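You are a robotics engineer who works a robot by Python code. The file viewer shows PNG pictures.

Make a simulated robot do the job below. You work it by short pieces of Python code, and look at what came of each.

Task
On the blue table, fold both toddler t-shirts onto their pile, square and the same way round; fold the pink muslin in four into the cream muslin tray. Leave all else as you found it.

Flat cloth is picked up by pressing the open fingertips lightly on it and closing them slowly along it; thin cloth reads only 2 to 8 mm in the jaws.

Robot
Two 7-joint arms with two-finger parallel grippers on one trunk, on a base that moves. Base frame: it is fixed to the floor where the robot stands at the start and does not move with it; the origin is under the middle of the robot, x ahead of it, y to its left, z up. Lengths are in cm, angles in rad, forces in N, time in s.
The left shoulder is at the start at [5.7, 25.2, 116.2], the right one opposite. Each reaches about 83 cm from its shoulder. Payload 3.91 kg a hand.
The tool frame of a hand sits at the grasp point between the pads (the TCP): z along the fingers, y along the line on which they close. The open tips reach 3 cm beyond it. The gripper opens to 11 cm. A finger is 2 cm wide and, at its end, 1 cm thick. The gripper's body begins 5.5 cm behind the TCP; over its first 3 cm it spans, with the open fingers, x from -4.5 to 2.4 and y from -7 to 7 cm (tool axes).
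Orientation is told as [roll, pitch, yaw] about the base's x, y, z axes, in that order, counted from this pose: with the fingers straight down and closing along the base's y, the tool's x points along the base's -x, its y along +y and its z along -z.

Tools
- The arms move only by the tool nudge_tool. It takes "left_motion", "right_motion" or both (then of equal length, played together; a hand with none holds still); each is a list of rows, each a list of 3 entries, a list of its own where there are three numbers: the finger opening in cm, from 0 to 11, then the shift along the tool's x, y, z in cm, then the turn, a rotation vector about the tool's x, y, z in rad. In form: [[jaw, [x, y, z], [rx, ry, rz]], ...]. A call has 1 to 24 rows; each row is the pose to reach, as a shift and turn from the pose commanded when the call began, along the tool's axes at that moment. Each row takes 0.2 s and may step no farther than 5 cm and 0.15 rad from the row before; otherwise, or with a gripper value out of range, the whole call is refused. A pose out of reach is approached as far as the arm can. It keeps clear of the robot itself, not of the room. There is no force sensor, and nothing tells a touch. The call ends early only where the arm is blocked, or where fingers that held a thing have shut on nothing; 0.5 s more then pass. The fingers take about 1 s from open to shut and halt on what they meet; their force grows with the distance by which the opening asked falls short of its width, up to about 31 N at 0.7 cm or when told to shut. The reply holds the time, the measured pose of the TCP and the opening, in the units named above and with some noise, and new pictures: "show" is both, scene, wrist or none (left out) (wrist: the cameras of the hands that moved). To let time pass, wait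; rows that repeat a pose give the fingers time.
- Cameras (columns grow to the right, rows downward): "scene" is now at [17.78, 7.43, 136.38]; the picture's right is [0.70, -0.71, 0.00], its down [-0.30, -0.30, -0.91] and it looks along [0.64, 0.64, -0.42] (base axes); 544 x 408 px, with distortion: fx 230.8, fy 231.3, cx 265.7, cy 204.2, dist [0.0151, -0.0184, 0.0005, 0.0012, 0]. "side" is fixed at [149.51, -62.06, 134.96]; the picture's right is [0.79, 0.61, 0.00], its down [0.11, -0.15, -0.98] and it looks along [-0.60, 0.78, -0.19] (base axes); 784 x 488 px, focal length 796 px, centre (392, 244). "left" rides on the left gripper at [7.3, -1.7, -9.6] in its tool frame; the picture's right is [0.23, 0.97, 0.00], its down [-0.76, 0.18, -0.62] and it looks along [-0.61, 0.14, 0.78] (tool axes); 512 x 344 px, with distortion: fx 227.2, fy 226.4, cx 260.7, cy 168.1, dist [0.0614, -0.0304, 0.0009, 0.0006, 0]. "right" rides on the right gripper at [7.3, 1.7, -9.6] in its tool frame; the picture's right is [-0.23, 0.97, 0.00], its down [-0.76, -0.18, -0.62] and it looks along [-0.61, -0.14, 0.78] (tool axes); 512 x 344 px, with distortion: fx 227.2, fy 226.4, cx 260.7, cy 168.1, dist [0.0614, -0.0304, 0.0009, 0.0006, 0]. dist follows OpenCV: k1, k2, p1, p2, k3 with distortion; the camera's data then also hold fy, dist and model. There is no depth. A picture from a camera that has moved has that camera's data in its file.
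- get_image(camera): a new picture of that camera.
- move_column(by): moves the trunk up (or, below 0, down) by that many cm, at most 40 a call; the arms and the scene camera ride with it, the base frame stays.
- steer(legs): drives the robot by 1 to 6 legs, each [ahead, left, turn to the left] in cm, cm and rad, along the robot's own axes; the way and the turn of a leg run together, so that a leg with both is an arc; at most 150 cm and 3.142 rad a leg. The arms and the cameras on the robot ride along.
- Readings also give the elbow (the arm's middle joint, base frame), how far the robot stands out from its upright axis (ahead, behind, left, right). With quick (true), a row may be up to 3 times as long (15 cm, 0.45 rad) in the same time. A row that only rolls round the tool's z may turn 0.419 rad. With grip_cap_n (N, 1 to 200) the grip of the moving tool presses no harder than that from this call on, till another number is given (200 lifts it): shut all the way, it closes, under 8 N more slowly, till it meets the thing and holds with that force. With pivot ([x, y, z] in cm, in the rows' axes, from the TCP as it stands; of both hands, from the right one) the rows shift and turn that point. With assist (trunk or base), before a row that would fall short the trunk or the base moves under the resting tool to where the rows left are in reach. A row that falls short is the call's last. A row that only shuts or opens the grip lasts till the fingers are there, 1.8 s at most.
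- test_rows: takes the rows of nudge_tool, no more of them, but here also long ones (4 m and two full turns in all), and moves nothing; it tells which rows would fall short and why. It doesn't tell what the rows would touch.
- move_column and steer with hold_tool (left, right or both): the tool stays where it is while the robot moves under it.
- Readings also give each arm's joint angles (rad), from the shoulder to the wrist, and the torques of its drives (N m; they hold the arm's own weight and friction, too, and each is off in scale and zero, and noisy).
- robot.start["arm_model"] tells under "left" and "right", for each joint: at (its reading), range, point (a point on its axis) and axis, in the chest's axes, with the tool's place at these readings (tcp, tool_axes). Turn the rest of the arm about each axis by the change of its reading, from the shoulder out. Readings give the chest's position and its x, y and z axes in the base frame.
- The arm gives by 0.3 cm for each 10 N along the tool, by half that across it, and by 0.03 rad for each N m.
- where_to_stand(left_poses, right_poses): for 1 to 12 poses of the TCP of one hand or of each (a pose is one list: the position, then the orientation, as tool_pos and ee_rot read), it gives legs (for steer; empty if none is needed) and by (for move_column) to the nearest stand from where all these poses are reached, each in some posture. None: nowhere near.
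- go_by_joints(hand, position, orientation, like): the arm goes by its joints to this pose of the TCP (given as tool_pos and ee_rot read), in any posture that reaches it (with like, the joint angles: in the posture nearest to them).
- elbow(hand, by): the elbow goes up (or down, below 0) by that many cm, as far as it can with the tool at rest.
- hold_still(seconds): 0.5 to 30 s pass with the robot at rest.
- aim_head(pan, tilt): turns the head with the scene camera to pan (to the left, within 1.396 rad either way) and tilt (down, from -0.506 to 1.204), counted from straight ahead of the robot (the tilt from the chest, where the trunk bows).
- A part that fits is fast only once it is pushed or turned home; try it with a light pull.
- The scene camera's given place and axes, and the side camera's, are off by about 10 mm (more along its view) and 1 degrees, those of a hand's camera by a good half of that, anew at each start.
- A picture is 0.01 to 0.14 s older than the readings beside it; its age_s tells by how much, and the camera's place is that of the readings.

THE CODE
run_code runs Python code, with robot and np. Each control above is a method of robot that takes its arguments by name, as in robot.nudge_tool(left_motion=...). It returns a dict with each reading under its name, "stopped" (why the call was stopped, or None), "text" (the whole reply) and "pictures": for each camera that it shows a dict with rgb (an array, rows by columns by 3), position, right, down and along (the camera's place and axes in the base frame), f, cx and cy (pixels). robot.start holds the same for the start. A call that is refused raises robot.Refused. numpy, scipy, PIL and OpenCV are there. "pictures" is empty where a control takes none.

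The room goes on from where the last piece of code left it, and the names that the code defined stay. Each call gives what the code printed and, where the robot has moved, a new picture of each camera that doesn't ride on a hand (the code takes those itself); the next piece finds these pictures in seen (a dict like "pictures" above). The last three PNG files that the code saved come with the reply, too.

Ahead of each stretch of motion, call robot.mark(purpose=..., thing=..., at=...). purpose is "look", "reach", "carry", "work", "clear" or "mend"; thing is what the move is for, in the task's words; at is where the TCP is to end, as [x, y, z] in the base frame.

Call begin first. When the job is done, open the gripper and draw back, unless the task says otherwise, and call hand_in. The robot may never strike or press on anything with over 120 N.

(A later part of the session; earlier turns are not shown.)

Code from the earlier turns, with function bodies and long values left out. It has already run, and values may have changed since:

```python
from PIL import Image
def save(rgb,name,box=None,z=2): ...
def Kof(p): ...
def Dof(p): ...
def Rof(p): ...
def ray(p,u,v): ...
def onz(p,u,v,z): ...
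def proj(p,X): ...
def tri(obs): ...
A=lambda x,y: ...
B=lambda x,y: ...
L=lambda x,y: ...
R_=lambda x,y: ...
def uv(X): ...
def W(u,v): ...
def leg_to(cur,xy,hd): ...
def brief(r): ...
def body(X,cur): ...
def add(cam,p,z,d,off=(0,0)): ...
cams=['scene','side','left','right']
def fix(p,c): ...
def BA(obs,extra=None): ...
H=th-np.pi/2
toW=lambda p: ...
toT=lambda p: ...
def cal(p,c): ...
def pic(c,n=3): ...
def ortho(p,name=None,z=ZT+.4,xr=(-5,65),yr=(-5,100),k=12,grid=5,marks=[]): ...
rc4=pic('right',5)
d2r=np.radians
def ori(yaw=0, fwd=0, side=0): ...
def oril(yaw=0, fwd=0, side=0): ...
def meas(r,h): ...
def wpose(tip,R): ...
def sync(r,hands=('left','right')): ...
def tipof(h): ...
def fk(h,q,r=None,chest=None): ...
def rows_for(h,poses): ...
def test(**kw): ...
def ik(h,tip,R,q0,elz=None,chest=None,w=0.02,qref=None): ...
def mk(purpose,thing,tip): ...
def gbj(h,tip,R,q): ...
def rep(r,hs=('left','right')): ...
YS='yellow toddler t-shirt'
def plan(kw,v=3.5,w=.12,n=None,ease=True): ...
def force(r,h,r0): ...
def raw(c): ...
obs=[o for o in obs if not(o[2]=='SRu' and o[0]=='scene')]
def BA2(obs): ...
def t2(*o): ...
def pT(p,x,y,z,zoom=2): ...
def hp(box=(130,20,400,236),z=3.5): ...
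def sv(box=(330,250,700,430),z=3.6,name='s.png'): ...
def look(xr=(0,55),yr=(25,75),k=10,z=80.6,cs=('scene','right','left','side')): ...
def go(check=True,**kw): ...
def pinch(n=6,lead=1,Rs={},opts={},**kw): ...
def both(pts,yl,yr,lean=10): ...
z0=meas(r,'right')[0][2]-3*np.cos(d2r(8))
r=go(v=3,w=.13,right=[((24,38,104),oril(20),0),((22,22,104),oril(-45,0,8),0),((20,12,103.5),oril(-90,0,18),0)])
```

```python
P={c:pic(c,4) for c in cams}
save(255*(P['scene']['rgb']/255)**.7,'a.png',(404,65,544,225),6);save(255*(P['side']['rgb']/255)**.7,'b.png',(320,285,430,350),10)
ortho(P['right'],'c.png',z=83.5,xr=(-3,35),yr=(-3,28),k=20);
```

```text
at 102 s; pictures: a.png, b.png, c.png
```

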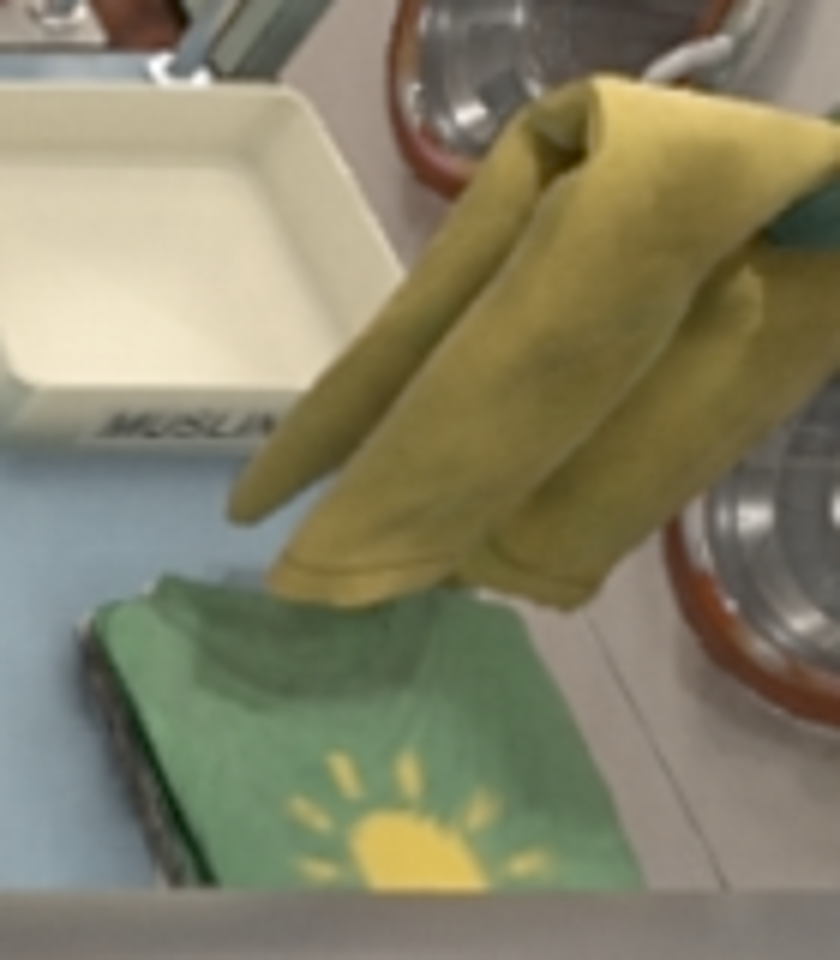

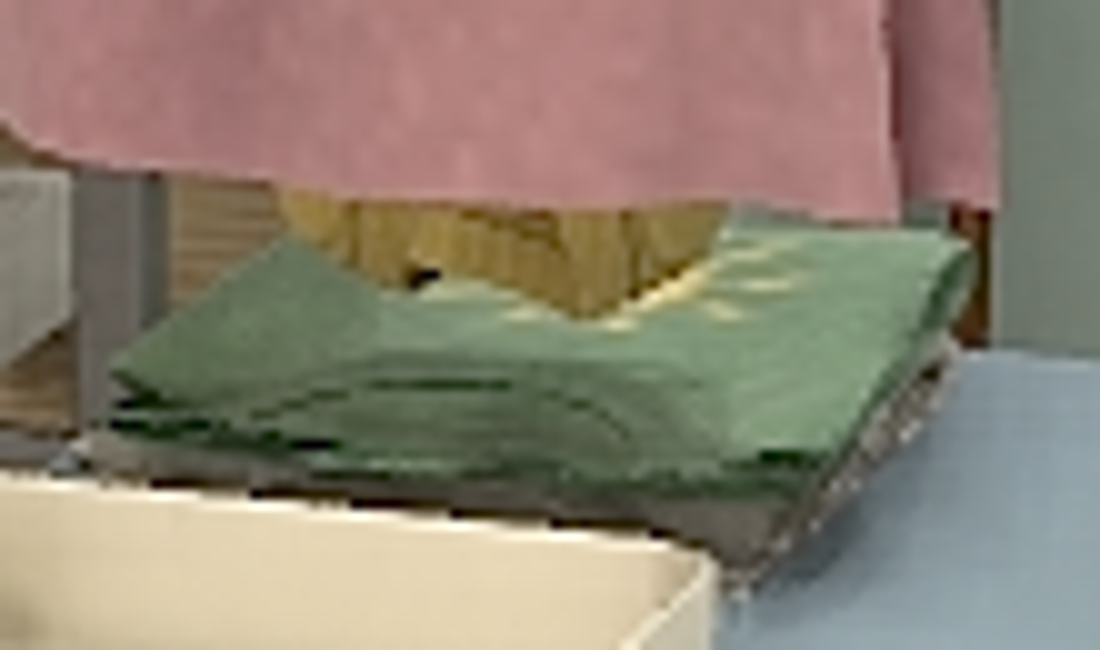

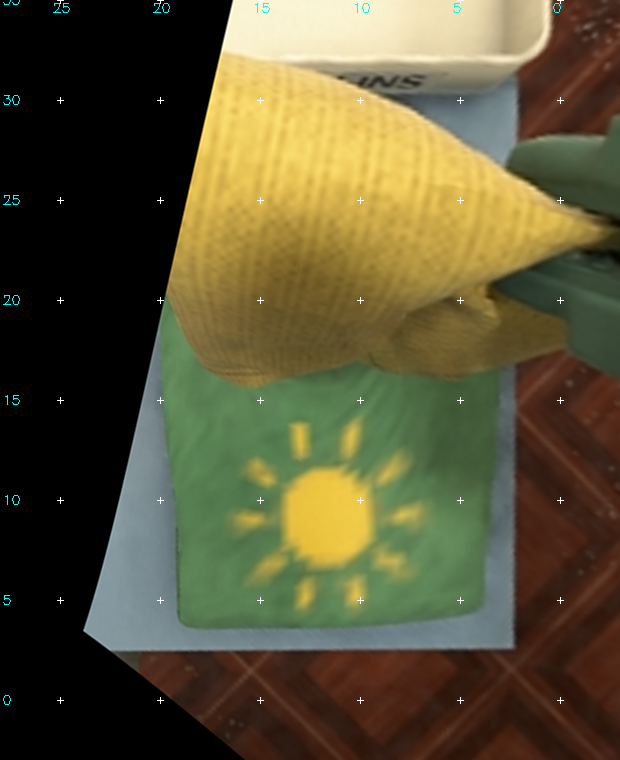

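```python
yp=11.5
r=go(v=2,right=[((24,yp,101),oril(-90,0,21),0),((23.3,yp,97.6),oril(-90,0,24),0),((17.5,yp,95.9),oril(-90,0,29),0)])
def pilepics():
    P={c:pic(c,4) for c in ('scene','side','right')}
    a=Image.fromarray((255*(P['scene']['rgb']/255)**.7).astype(np.uint8)).crop((384,85,544,225)).resize((720,630),Image.BICUBIC)
    b=Image.fromarray((255*(P['side']['rgb']/255)**.7).astype(np.uint8)).crop((320,275,430,355)).resize((866,630),Image.BICUBIC)
    Image.fromarray(np.concatenate([a,b],1)).save('a.png');save(P['right']['rgb'],'b.png',(0,0,512,260),2.2);return P
P=pilepics()
```

```text
right tip [17.44 11.56 95.91] err [-0.06  0.06  0.01] rot [-0.002  0.004  0.   ] jaw 0.7 q [ 1.91  1.59 -1.52  2.13  1.28 -1.12  2.17] elb [-21.  -1. 116.]
t 104.3 stopped None ["right joints allow a turn about the tool's z of: [0.698, -5.061]"]
at 105 s; pictures: scene, side, a.png, b.png
```

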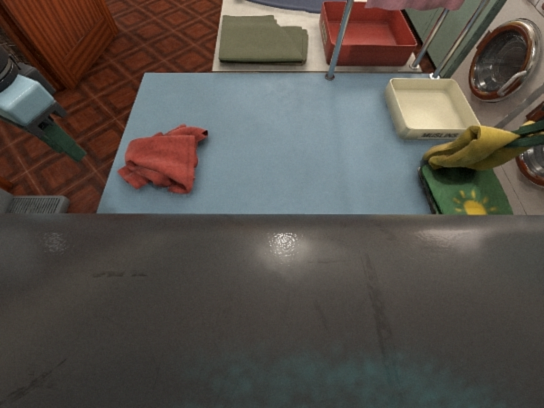

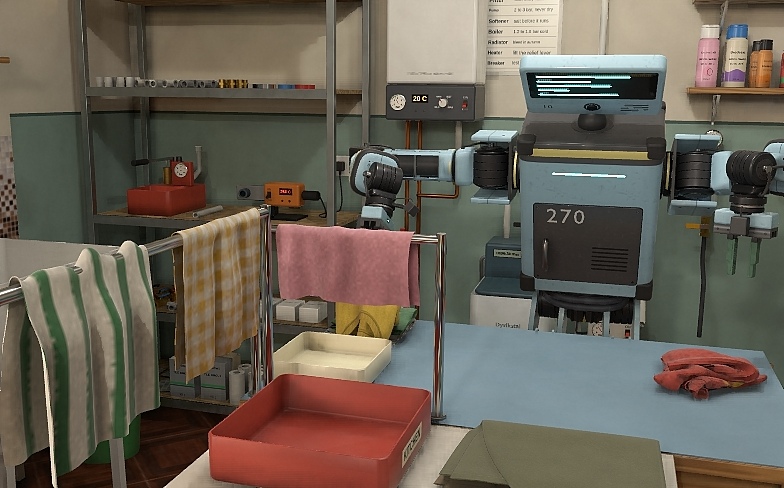

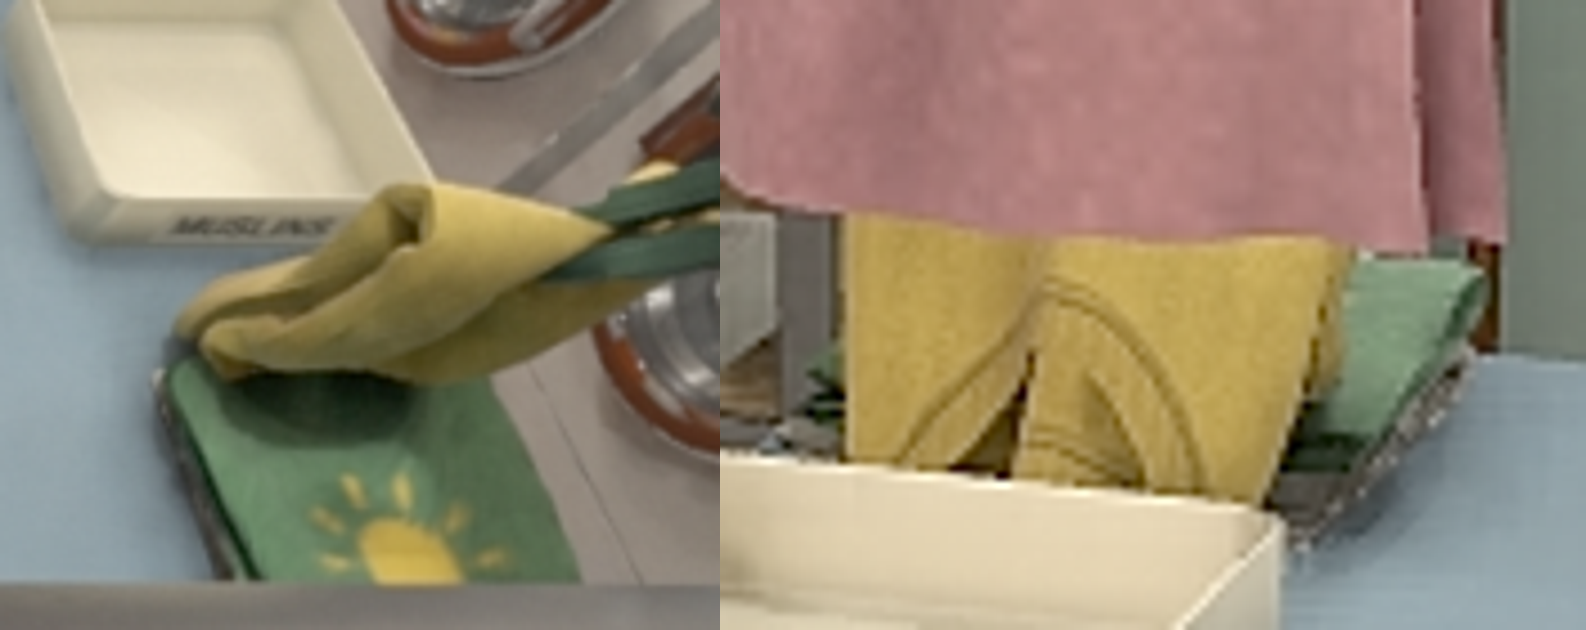

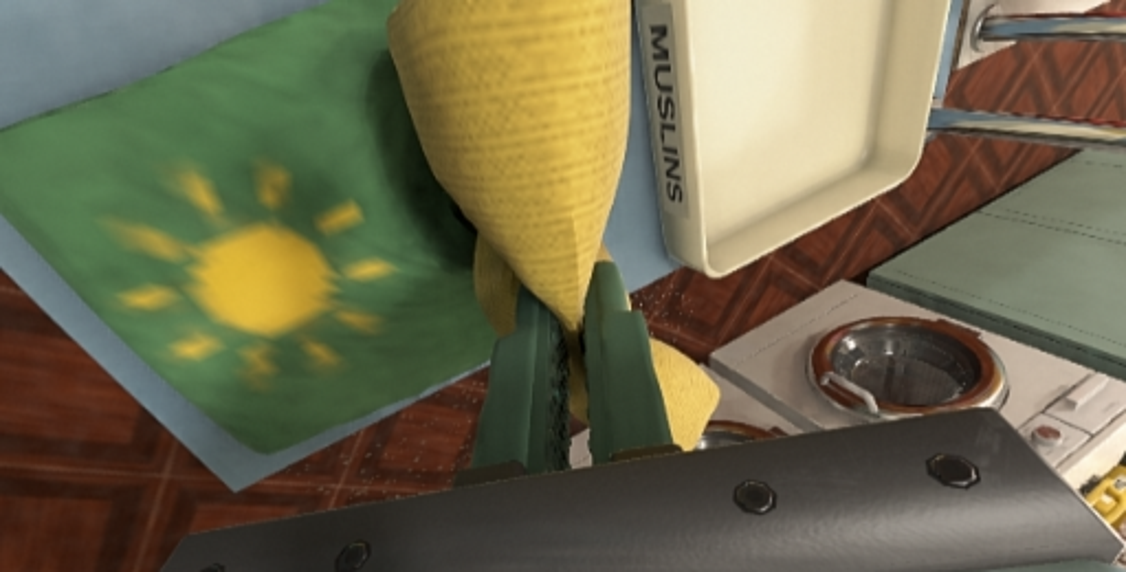

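```python
r=go(v=1.8,right=[((12,yp,93.5),oril(-90,0,33),0),((8.5,yp,89.8),oril(-90,0,37),0),((7.2,yp,86.6),oril(-90,0,40),0)])
P=pilepics()
```

```text
right tip [ 7.09 11.58 86.58] err [-0.11  0.08 -0.02] rot [0.004 0.001 0.   ] jaw 0.67 q [ 1.83  1.92 -1.96  2.4   0.61 -0.62  2.49] elb [-32.  -0. 117.]
t 107.2 stopped None ["right joints allow a turn about the tool's z of: [1.222, -6.283]"]
at 107 s; pictures: scene, side, a.png, b.png
```

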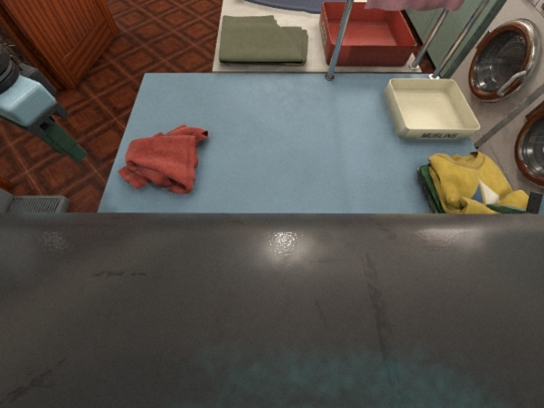

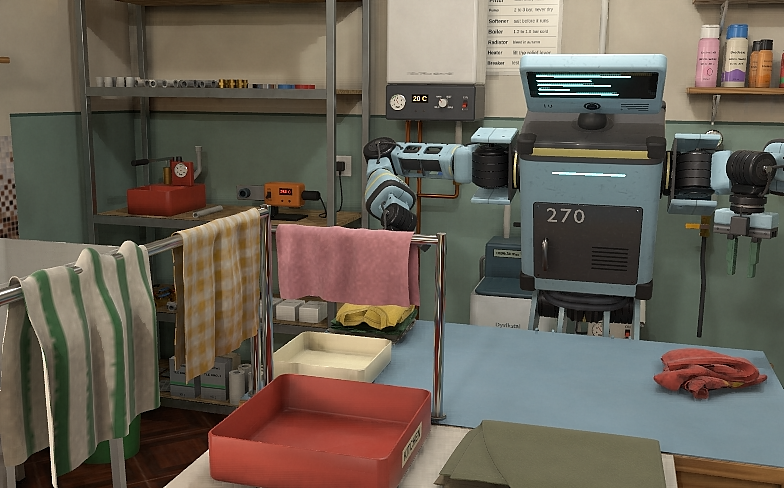

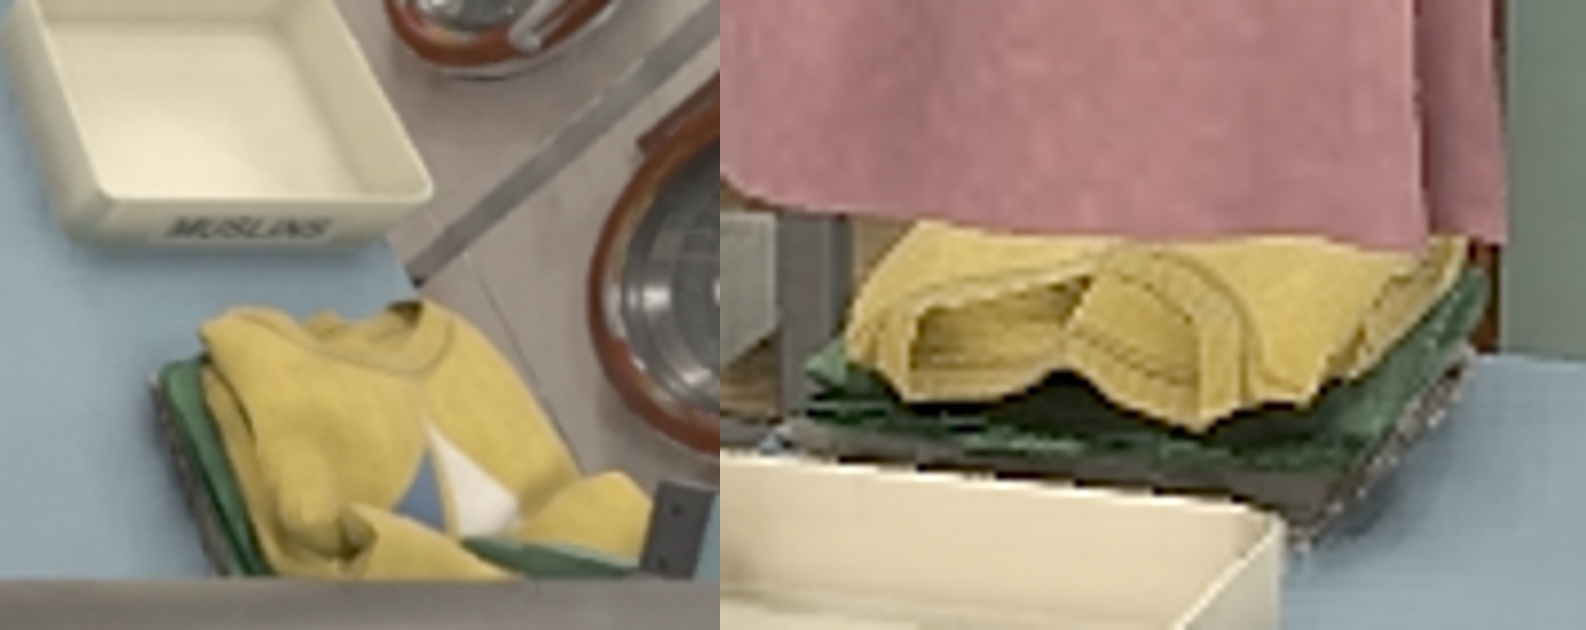

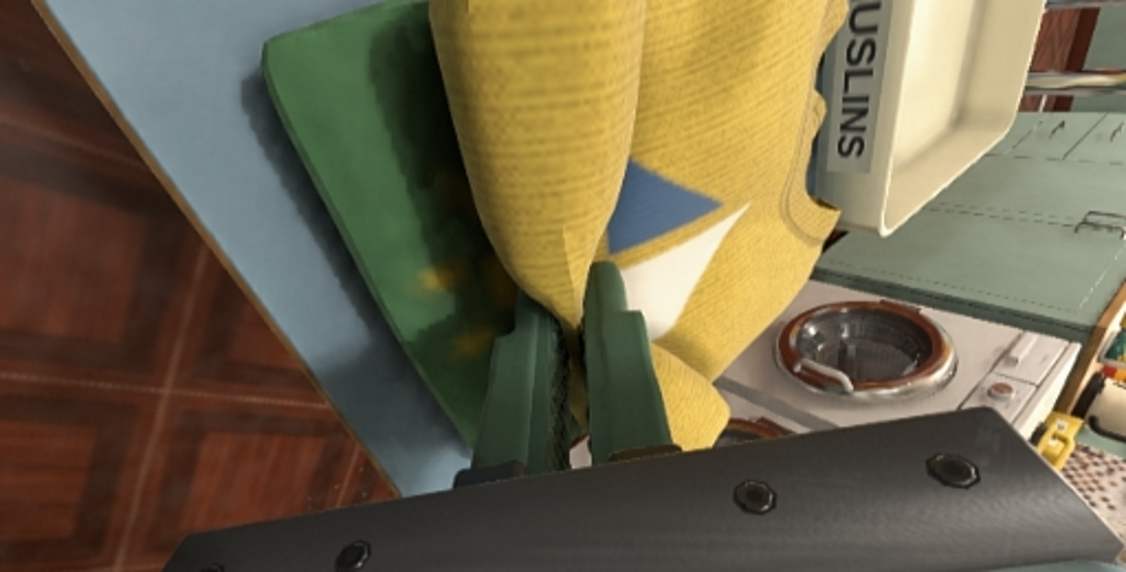

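```python
def trs(*o):
    X,e=tri(list(o));return toT(X).round(1),e
S=lambda x,y:(P['scene'],384+(x+.5)/4.5-.5,85+(y+.5)/4.5-.5)
D=lambda x,y:(P['side'],320+(x-720+.5)/7.875-.5,275+(y+.5)/7.875-.5)
Rr=lambda x,y:(P['right'],(x+.5)/2.2-.5,(y+.5)/2.2-.5)
print('collar R',trs(S(415,300),D(905,402),Rr(840,212)))
print('collar L',trs(S(232,305),D(1200,430)))
print('shoulder L',trs(S(197,327),D(1310,405)))
print('green shoulder L',trs(S(168,366),D(1370,440)))
print('green near L',trs(Rr(264,45),D(1480,265)))
```

```text
collar R (array([23.5,  6.9, 84.9]), [0.7, 1.1, 1.2])
collar L (array([23.3, 15.9, 83.8]), [0.1, 0.1])
shoulder L (array([21.6, 18.5, 84.2]), [0.1, 0.1])
green shoulder L (array([20. , 19.9, 82.9]), [0.1, 0.1])
green near L (array([ 3.3, 19. , 83.4]), [0.1, 0.1])
at 107 s; pictures: none, as the robot has not moved
```

```python
mk('clear',YS,(4,11.5,95))
kw=dict(right=[((6.6,yp,85.5),oril(-90,0,40),0),((6.4,yp,85.7),oril(-90,0,38),3.2),((3.5,yp,85.8),oril(-90,0,28),3.4),((0.3,yp,86.3),oril(-90,0,16),3.4),((0.5,yp,90),oril(-90,0,10),3.4),((7,13,96),oril(-80,0,5),3.4)])
r=go(n=[2,3,3,3,2,3],ease=False,**kw)
P=pilepics();ortho(P['right'],'c.png',z=85.5,xr=(-3,30),yr=(-3,28),k=20);
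```

```text
right tip [ 6.94 12.96 95.96] err [-0.06 -0.04 -0.04] rot [0.001 0.    0.004] jaw 3.22 q [ 1.79  1.63 -1.32  2.21  1.58 -1.52  1.96] elb [-22.  -1. 117.]
t 111.5 stopped None ["right joints allow a turn about the tool's z of: [1.047, -4.887]"]
at 112 s; pictures: scene, side, a.png, b.png, c.png
```

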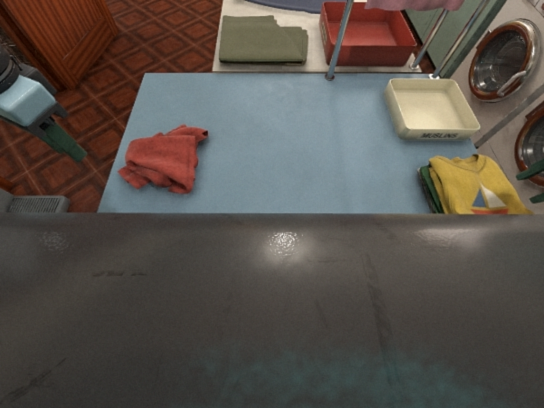

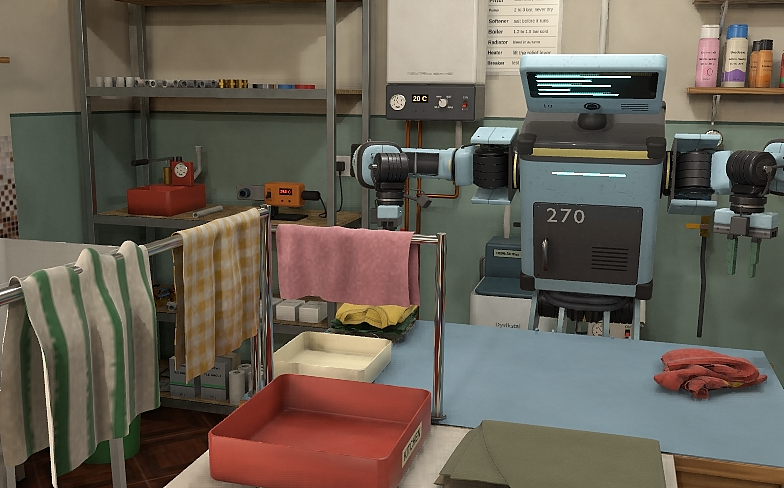

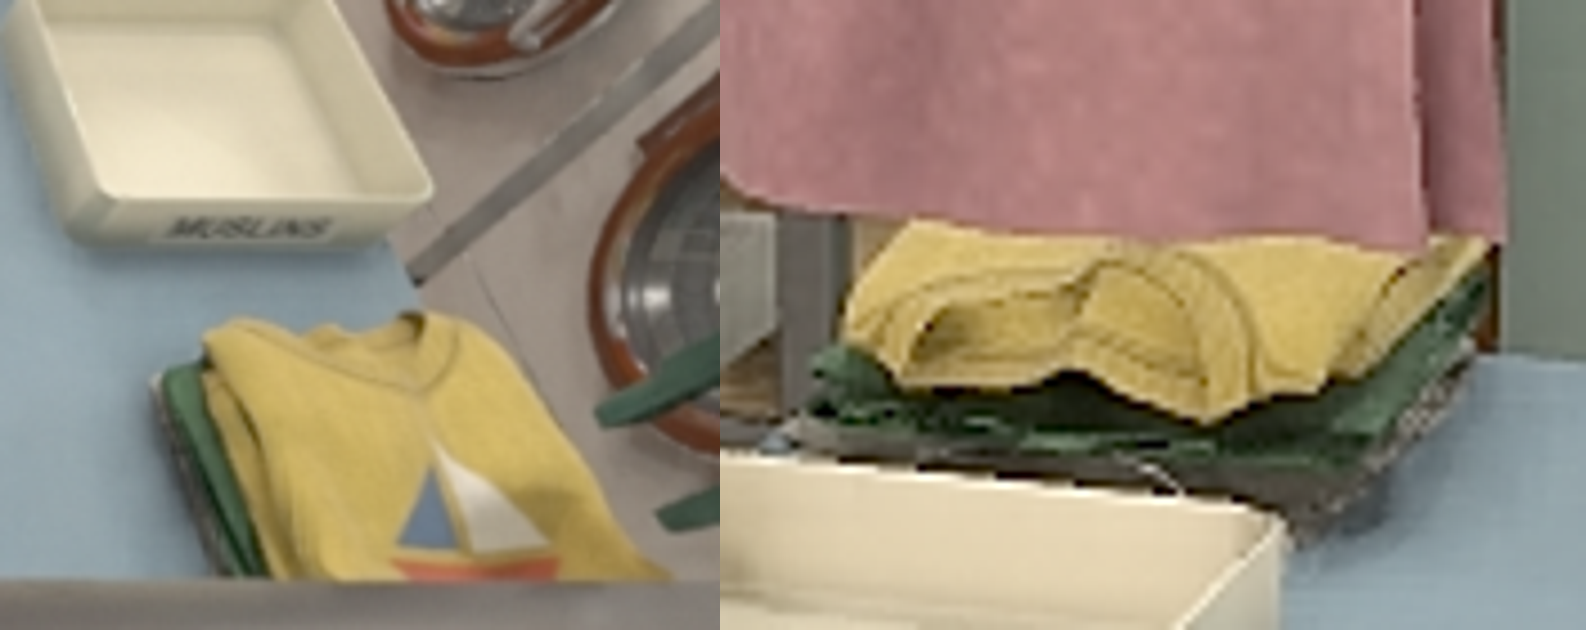

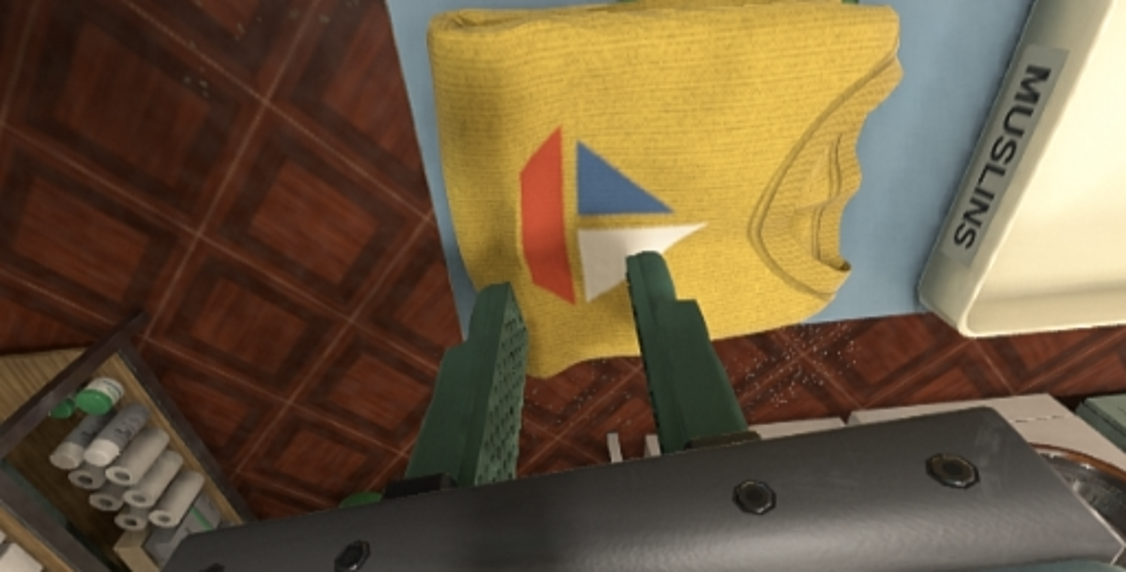

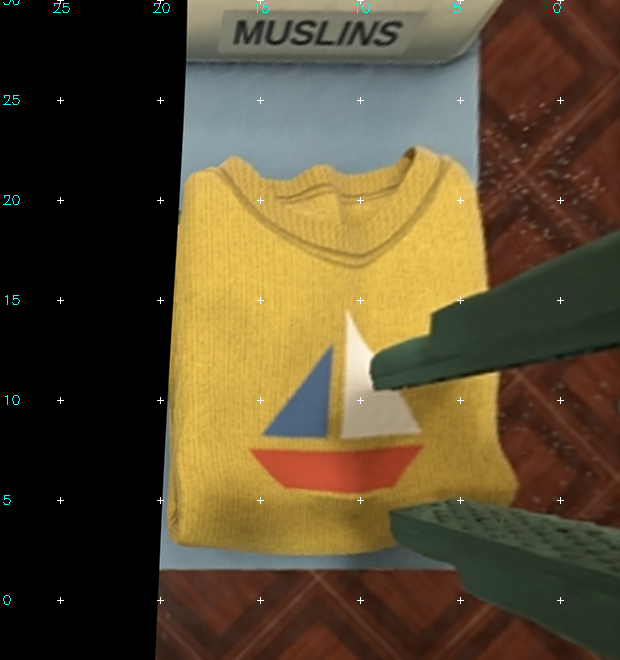

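```python
print('sail top',trs(S(428,428),Rr(708,224)));print('neck',trs(S(414,390),Rr(752,230)));print('hull L',trs(S(388,562),Rr(561,125)));print('hull R',trs(S(558,560),Rr(574,305)))
save(255*(pic('side',8)['rgb']/255)**.7,'a.png',(640,335,784,410),10)
save(255*(pic('scene',8)['rgb']/255)**.7,'b.png',(105,110,225,205),10)
save(255*(rc4['rgb']/255)**.8,'c.png',(330,0,470,115),9)
```

```text
sail top (array([14.1, 10.9, 86.3]), [0.1, 0.1])
neck (array([16.6, 10.2, 85.9]), [0.1, 0.1])
hull L (array([ 7.3, 15.5, 86. ]), [0.3, 0.3])
hull R (array([ 7.6,  6.5, 85.2]), [0.2, 0.2])
at 112 s; pictures: a.png, b.png, c.png
```

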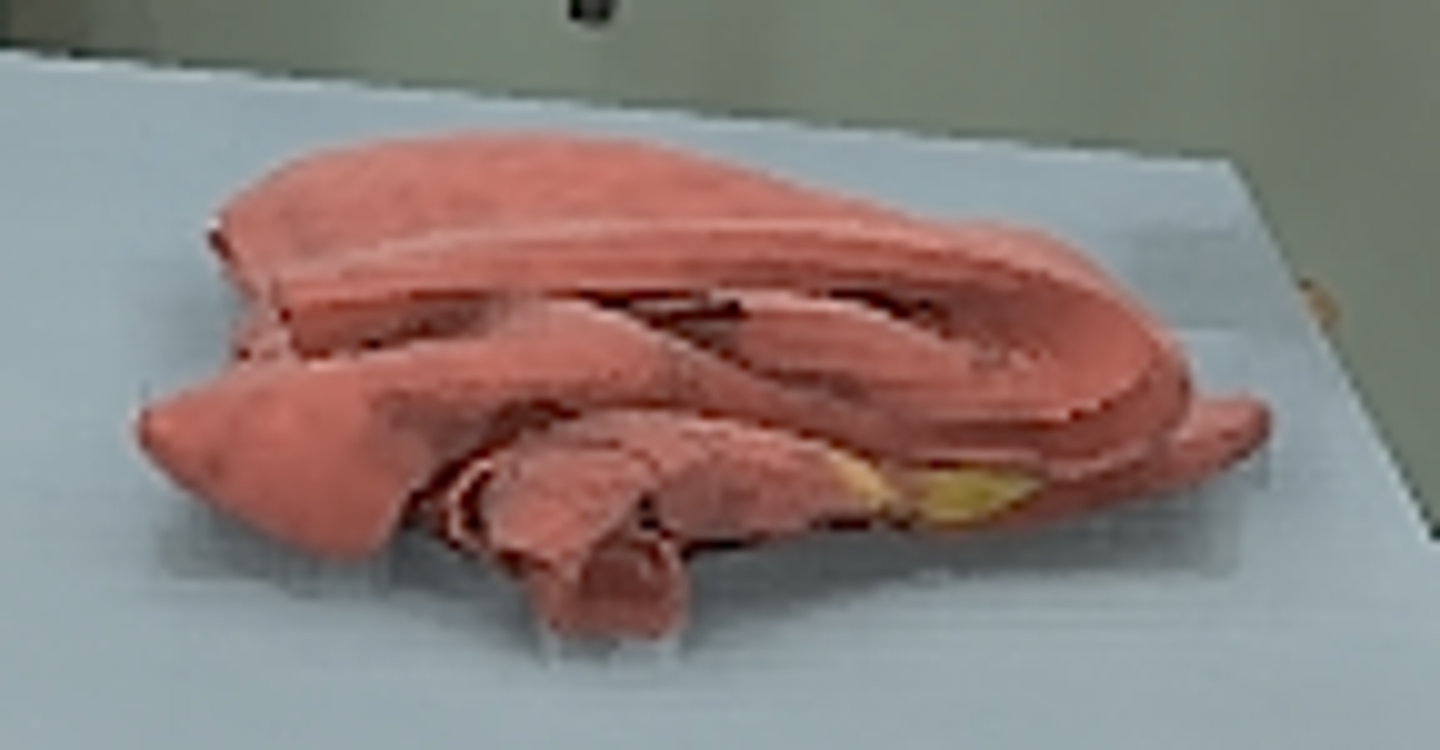

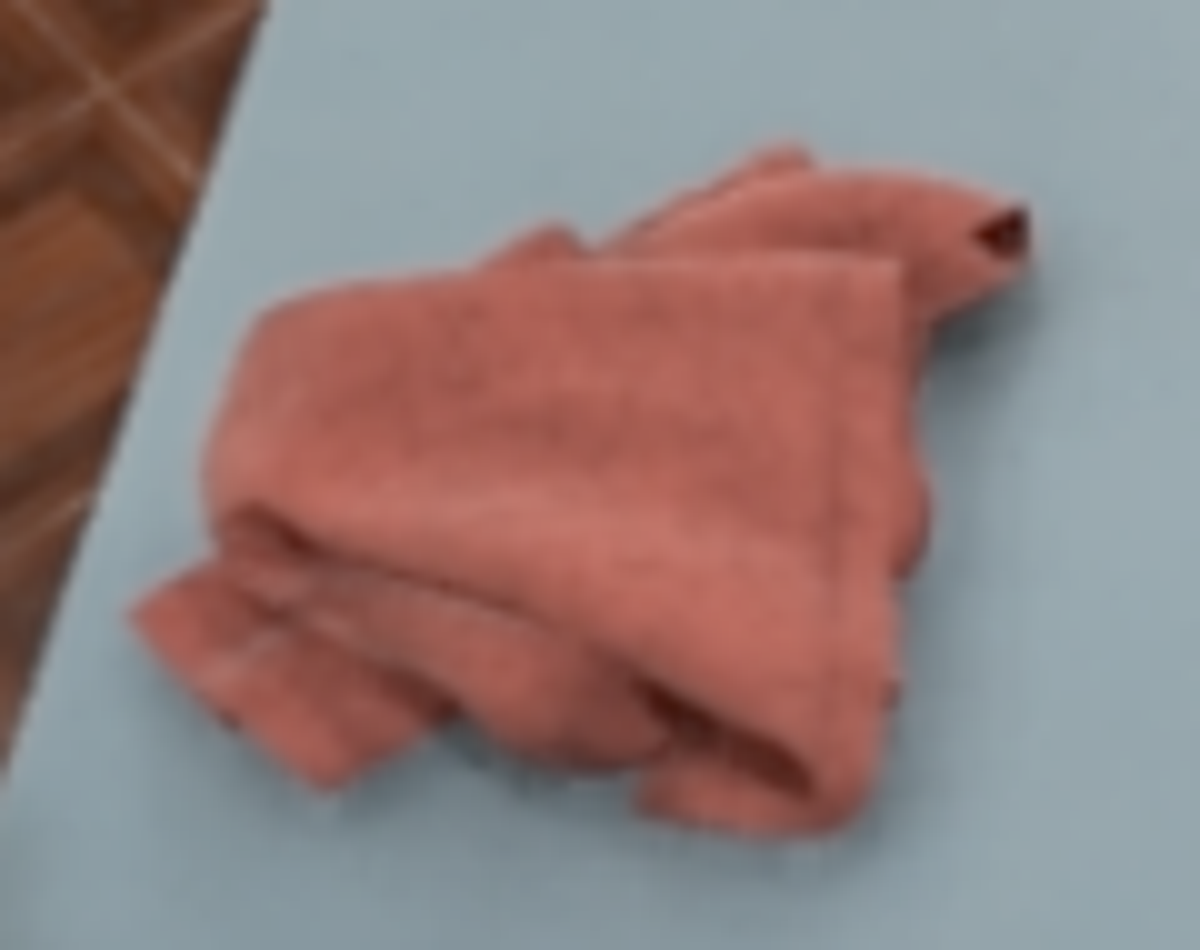

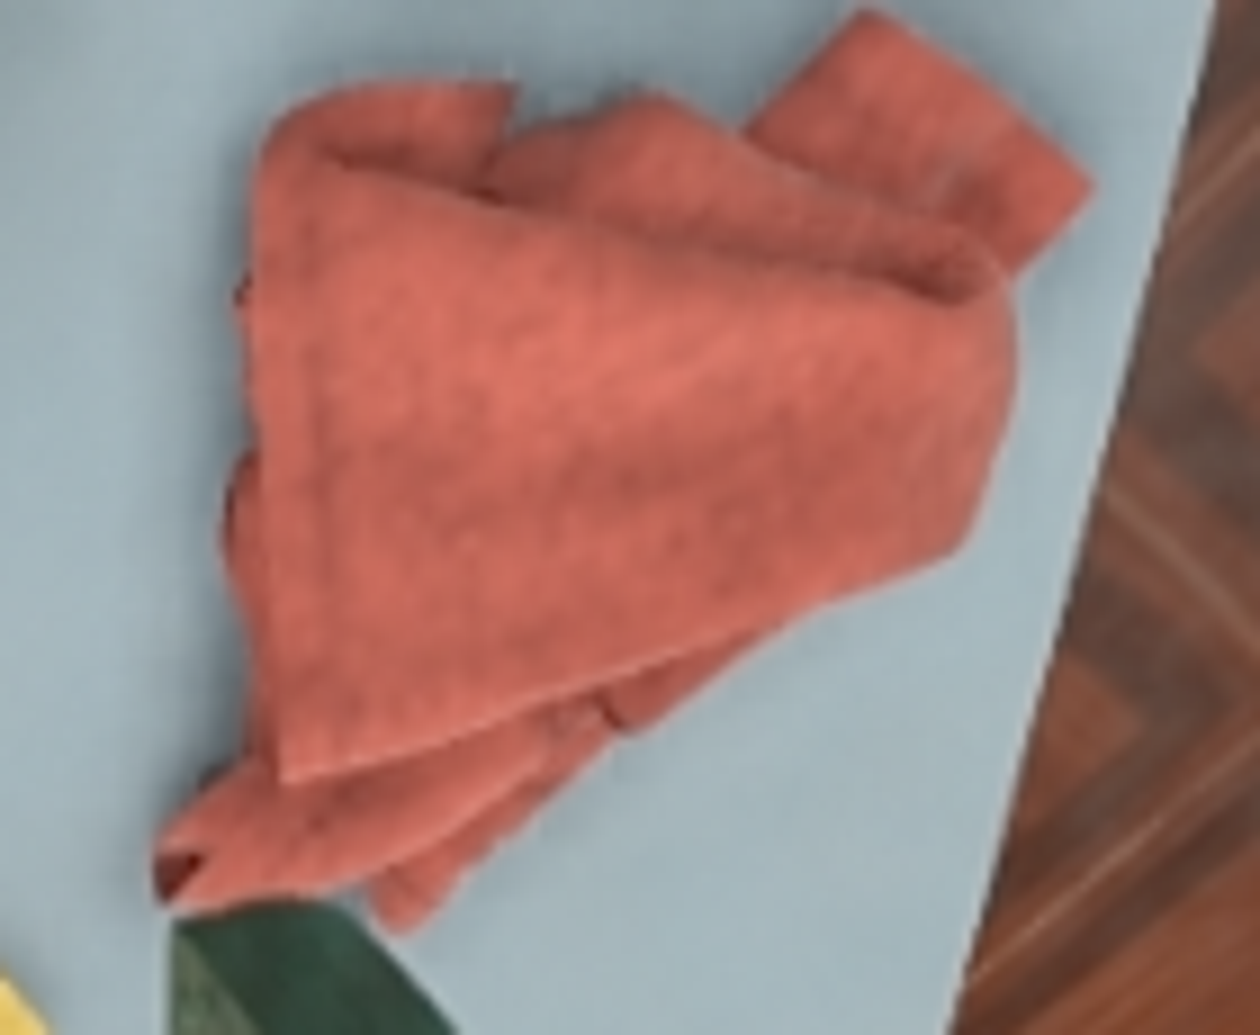

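```python
RS='red toddler t-shirt'
psd=pic('side',6);psc=pic('scene',6);prc=cal(robot.start['pictures']['right'],'right')
rc4r=[o[1] for o in obs if o[0]=='right' and o[2]=='SLu'][0];rc4c=cal(rc4r,'right')
Zs=lambda x,y:(psd,640+(x+.5)/10-.5,335+(y+.5)/10-.5)
Zc=lambda x,y:(psc,105+(x+.5)/10-.5,110+(y+.5)/10-.5)
Zr=lambda x,y:(rc4c,330+(x+.5)/9-.5,(y+.5)/9-.5)
print('A',trs(Zs(278,305),Zc(900,260),Zr(283,783)))
print('sleeve tip',trs(Zs(138,420),Zc(1028,210),Zr(165,905)))
mk('reach',RS,(27,76,84))
kw=dict(left=[((18,86,99),ori(-80,0,5),3),((24,77,96),ori(-135,0,22),3),((26.5,70.5,89.5),ori(-180,0,42),3)],
        right=[((12,18,101),oril(-25,0),4),((16,26,102),oril(30,15),5),((18,34,101),oril(80,35),6)])
r=go(w=.14,**kw)
pl1=pic('left',6);save(255*(pl1['rgb']/255)**.8,'a.png',(0,0,512,260),3)
```

```text
A (array([29.2, 75.2, 83.8]), [0.3, 0.3, 0.0])
sleeve tip (array([32.5, 72.7, 82.3]), [0.3, 0.3, 0.2])
left tip [26.44 70.54 89.58] err [-0.06  0.04  0.08] rot [-0.002 -0.003 -0.   ] jaw 2.83 q [ 2.05  0.02 -2.01  1.17  1.48 -1.85 -2.02] elb [ 11.  80. 117.]
right tip [ 18.    34.07 100.99] err [ 0.    0.07 -0.01] rot [0.001 0.001 0.001] jaw 6.1 q [ 1.74  1.16 -1.17  1.97  1.9  -1.26 -0.64] elb [ -8.   2. 113.]
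t 116.5 stopped None ["left joints allow a turn about the tool's z of: [0.873, -5.061]", "right joints allow a turn about the tool's z of: [3.665, -2.269]"]
at 117 s; pictures: scene, side, a.png
```

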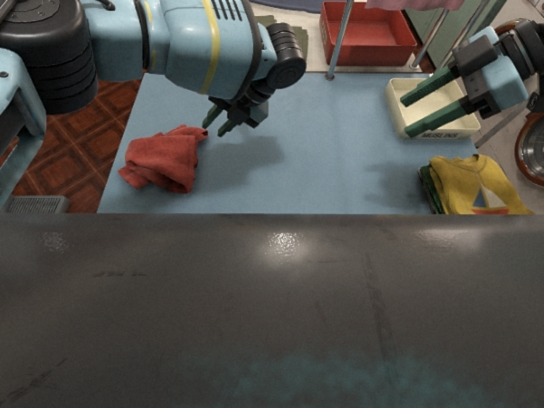

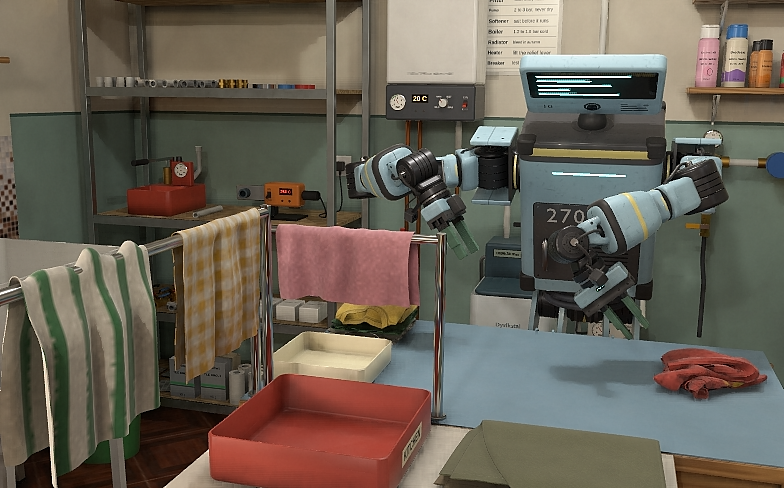

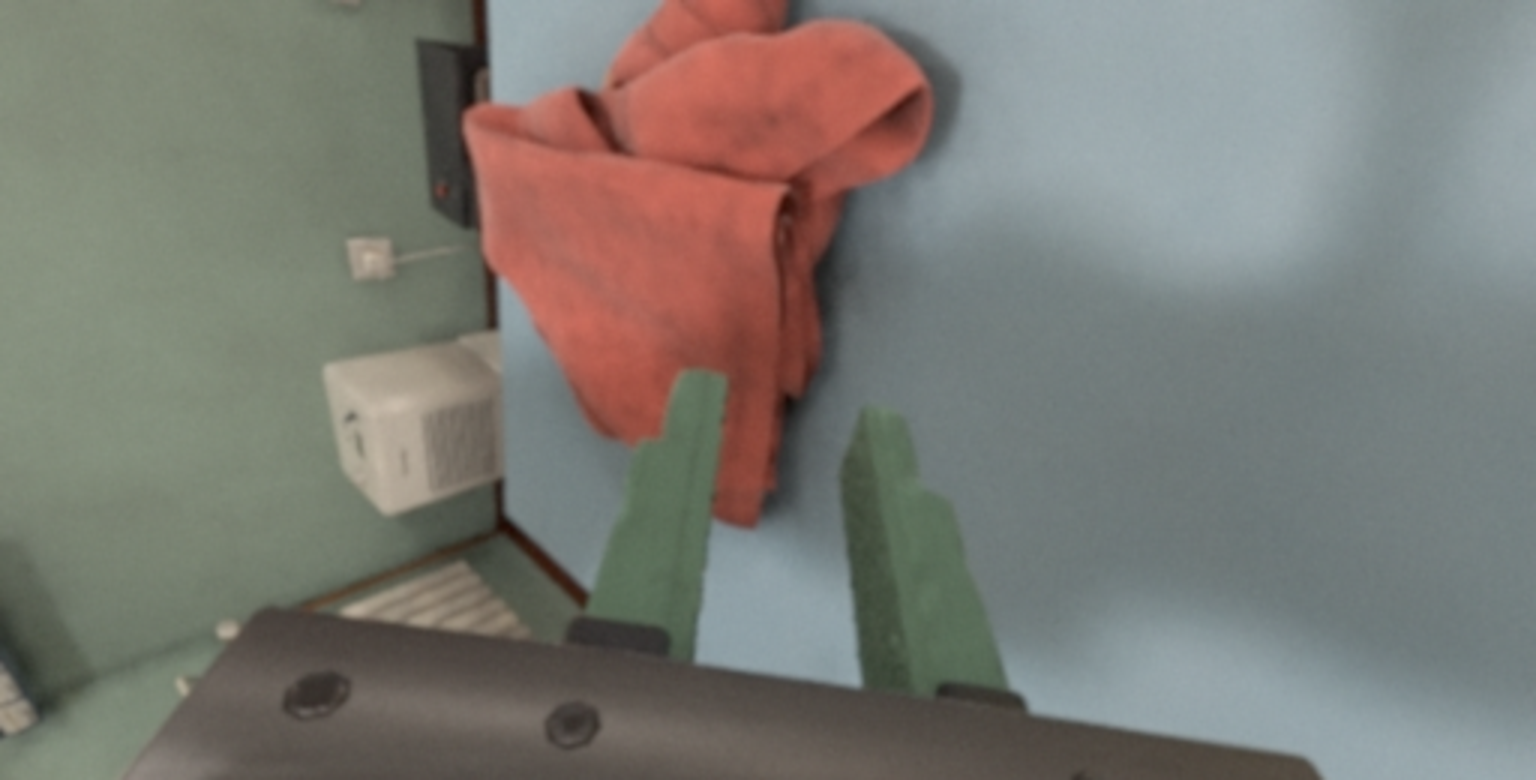

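```python
pl1=pic('left',12);g=pl1['rgb'];save(np.clip(255*(g/200)**1.0,0,255),'a.png',(220,30,330,140),10)
Zl=lambda x,y:(pl1,(x+.5)/3-.5,(y+.5)/3-.5)
print('A',trs(Zs(278,305),Zc(900,260),Zr(283,783),Zl(787,186)))
print('A left ray at z',[pT(pl1,787,186,z,3) for z in (83.3,83.8,84.3)])
pr1=pic('right',6);save(pr1['rgb'],'b.png',None,2.5)
save(255*(psd['rgb']/255)**.7,'c.png',(650,345,700,395),18)
```

```text
A (array([29.2, 75.4, 84. ]), [0.6, 0.2, 0.2, 0.9])
A left ray at z [array([28.93, 77.15, 83.3 ]), array([29.08, 76.74, 83.8 ]), array([29.23, 76.34, 84.3 ])]
at 117 s; pictures: a.png, b.png, c.png
```

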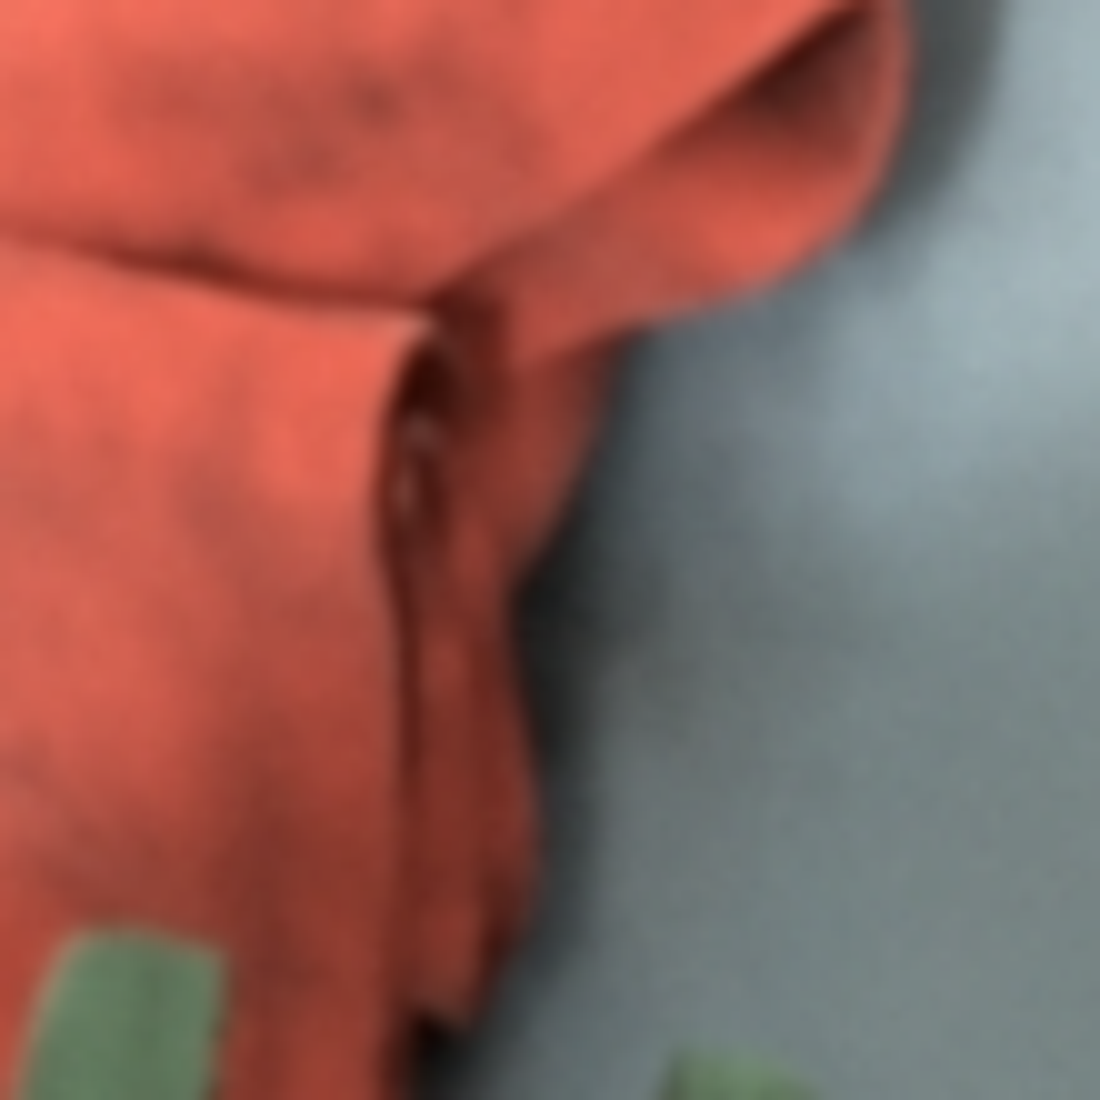

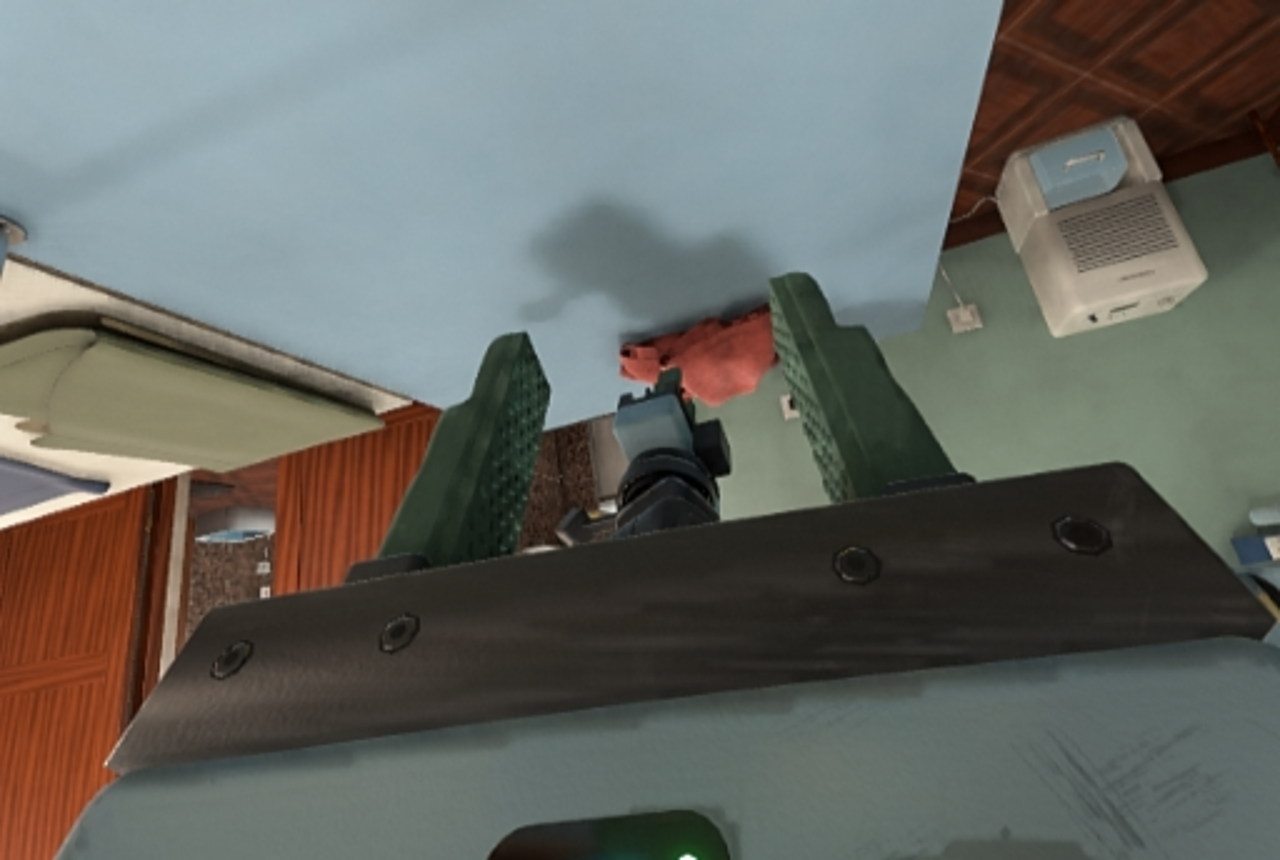

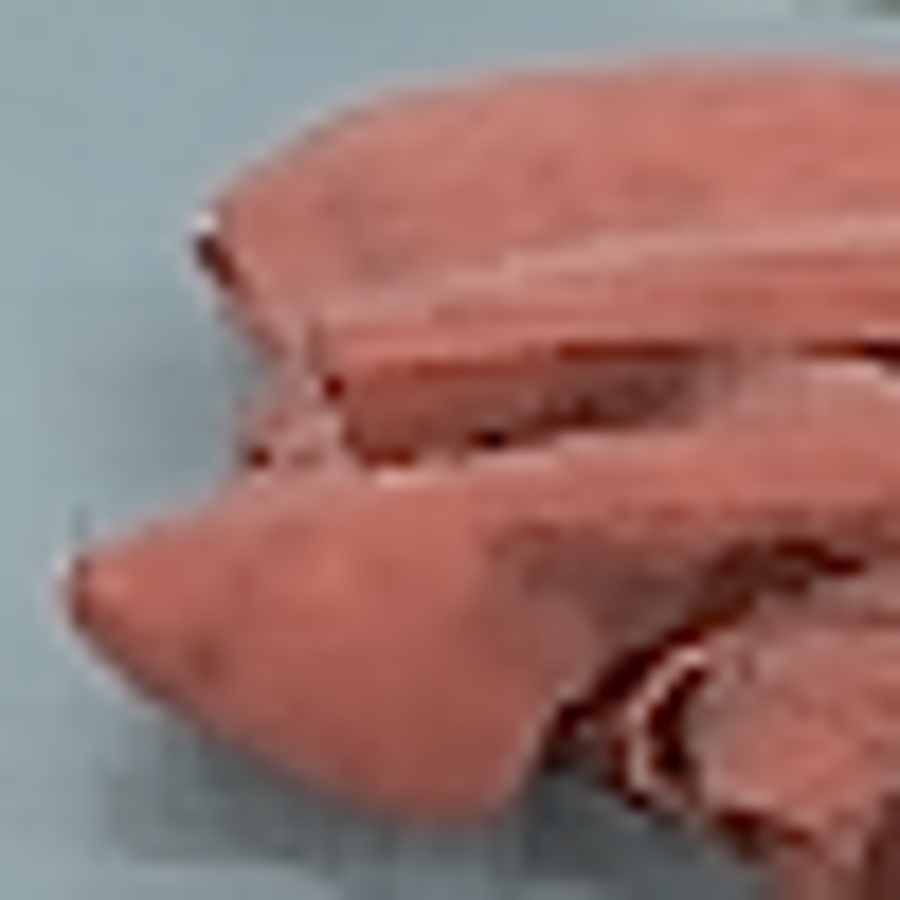

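```python
Zl2=lambda x,y:(pl1,220+(x+.5)/10-.5,30+(y+.5)/10-.5)
print('flap corner',trs(Zc(908,578),Zr(250,455),Zl2(462,1032)),trs(Zc(908,578),Zr(250,455)))
print('bulge',trs(Zc(930,520),Zr(222,520),Zl2(540,870)),trs(Zs(232,355),Zc(930,520),Zr(222,520)))
print('near corner',trs(Zc(633,803),Zr(518,82)))
print('dark bit',trs(Zc(900,690),Zr(236,297),Zl(775,487)))
save(np.clip(255*(pl1['rgb']/200),0,255),'a.png',(215,90,305,190),11)
psc2=pic('scene',12);save(np.clip(255*(psc2['rgb']/190),0,255),'b.png',(165,120,220,200),13)
save(np.clip(255*(pic('right',8)['rgb']/200),0,255),'c.png',(240,115,320,170),15)
```

```text
flap corner (array([21.6, 75.4, 81.1]), [0.4, 0.4, 0.7]) (array([21.9, 75.3, 80.3]), [0.0, 0.0])
bulge (array([23.5, 75.1, 80.7]), [0.2, 0.6, 0.8]) (array([23.2, 74.6, 80.7]), [0.1, 0.2, 0.1])
near corner (array([15.3, 81.1, 80.3]), [0.1, 0.1])
dark bit (array([17.9, 74.9, 81.7]), [0.3, 0.5, 0.7])
at 117 s; pictures: a.png, b.png, c.png
```

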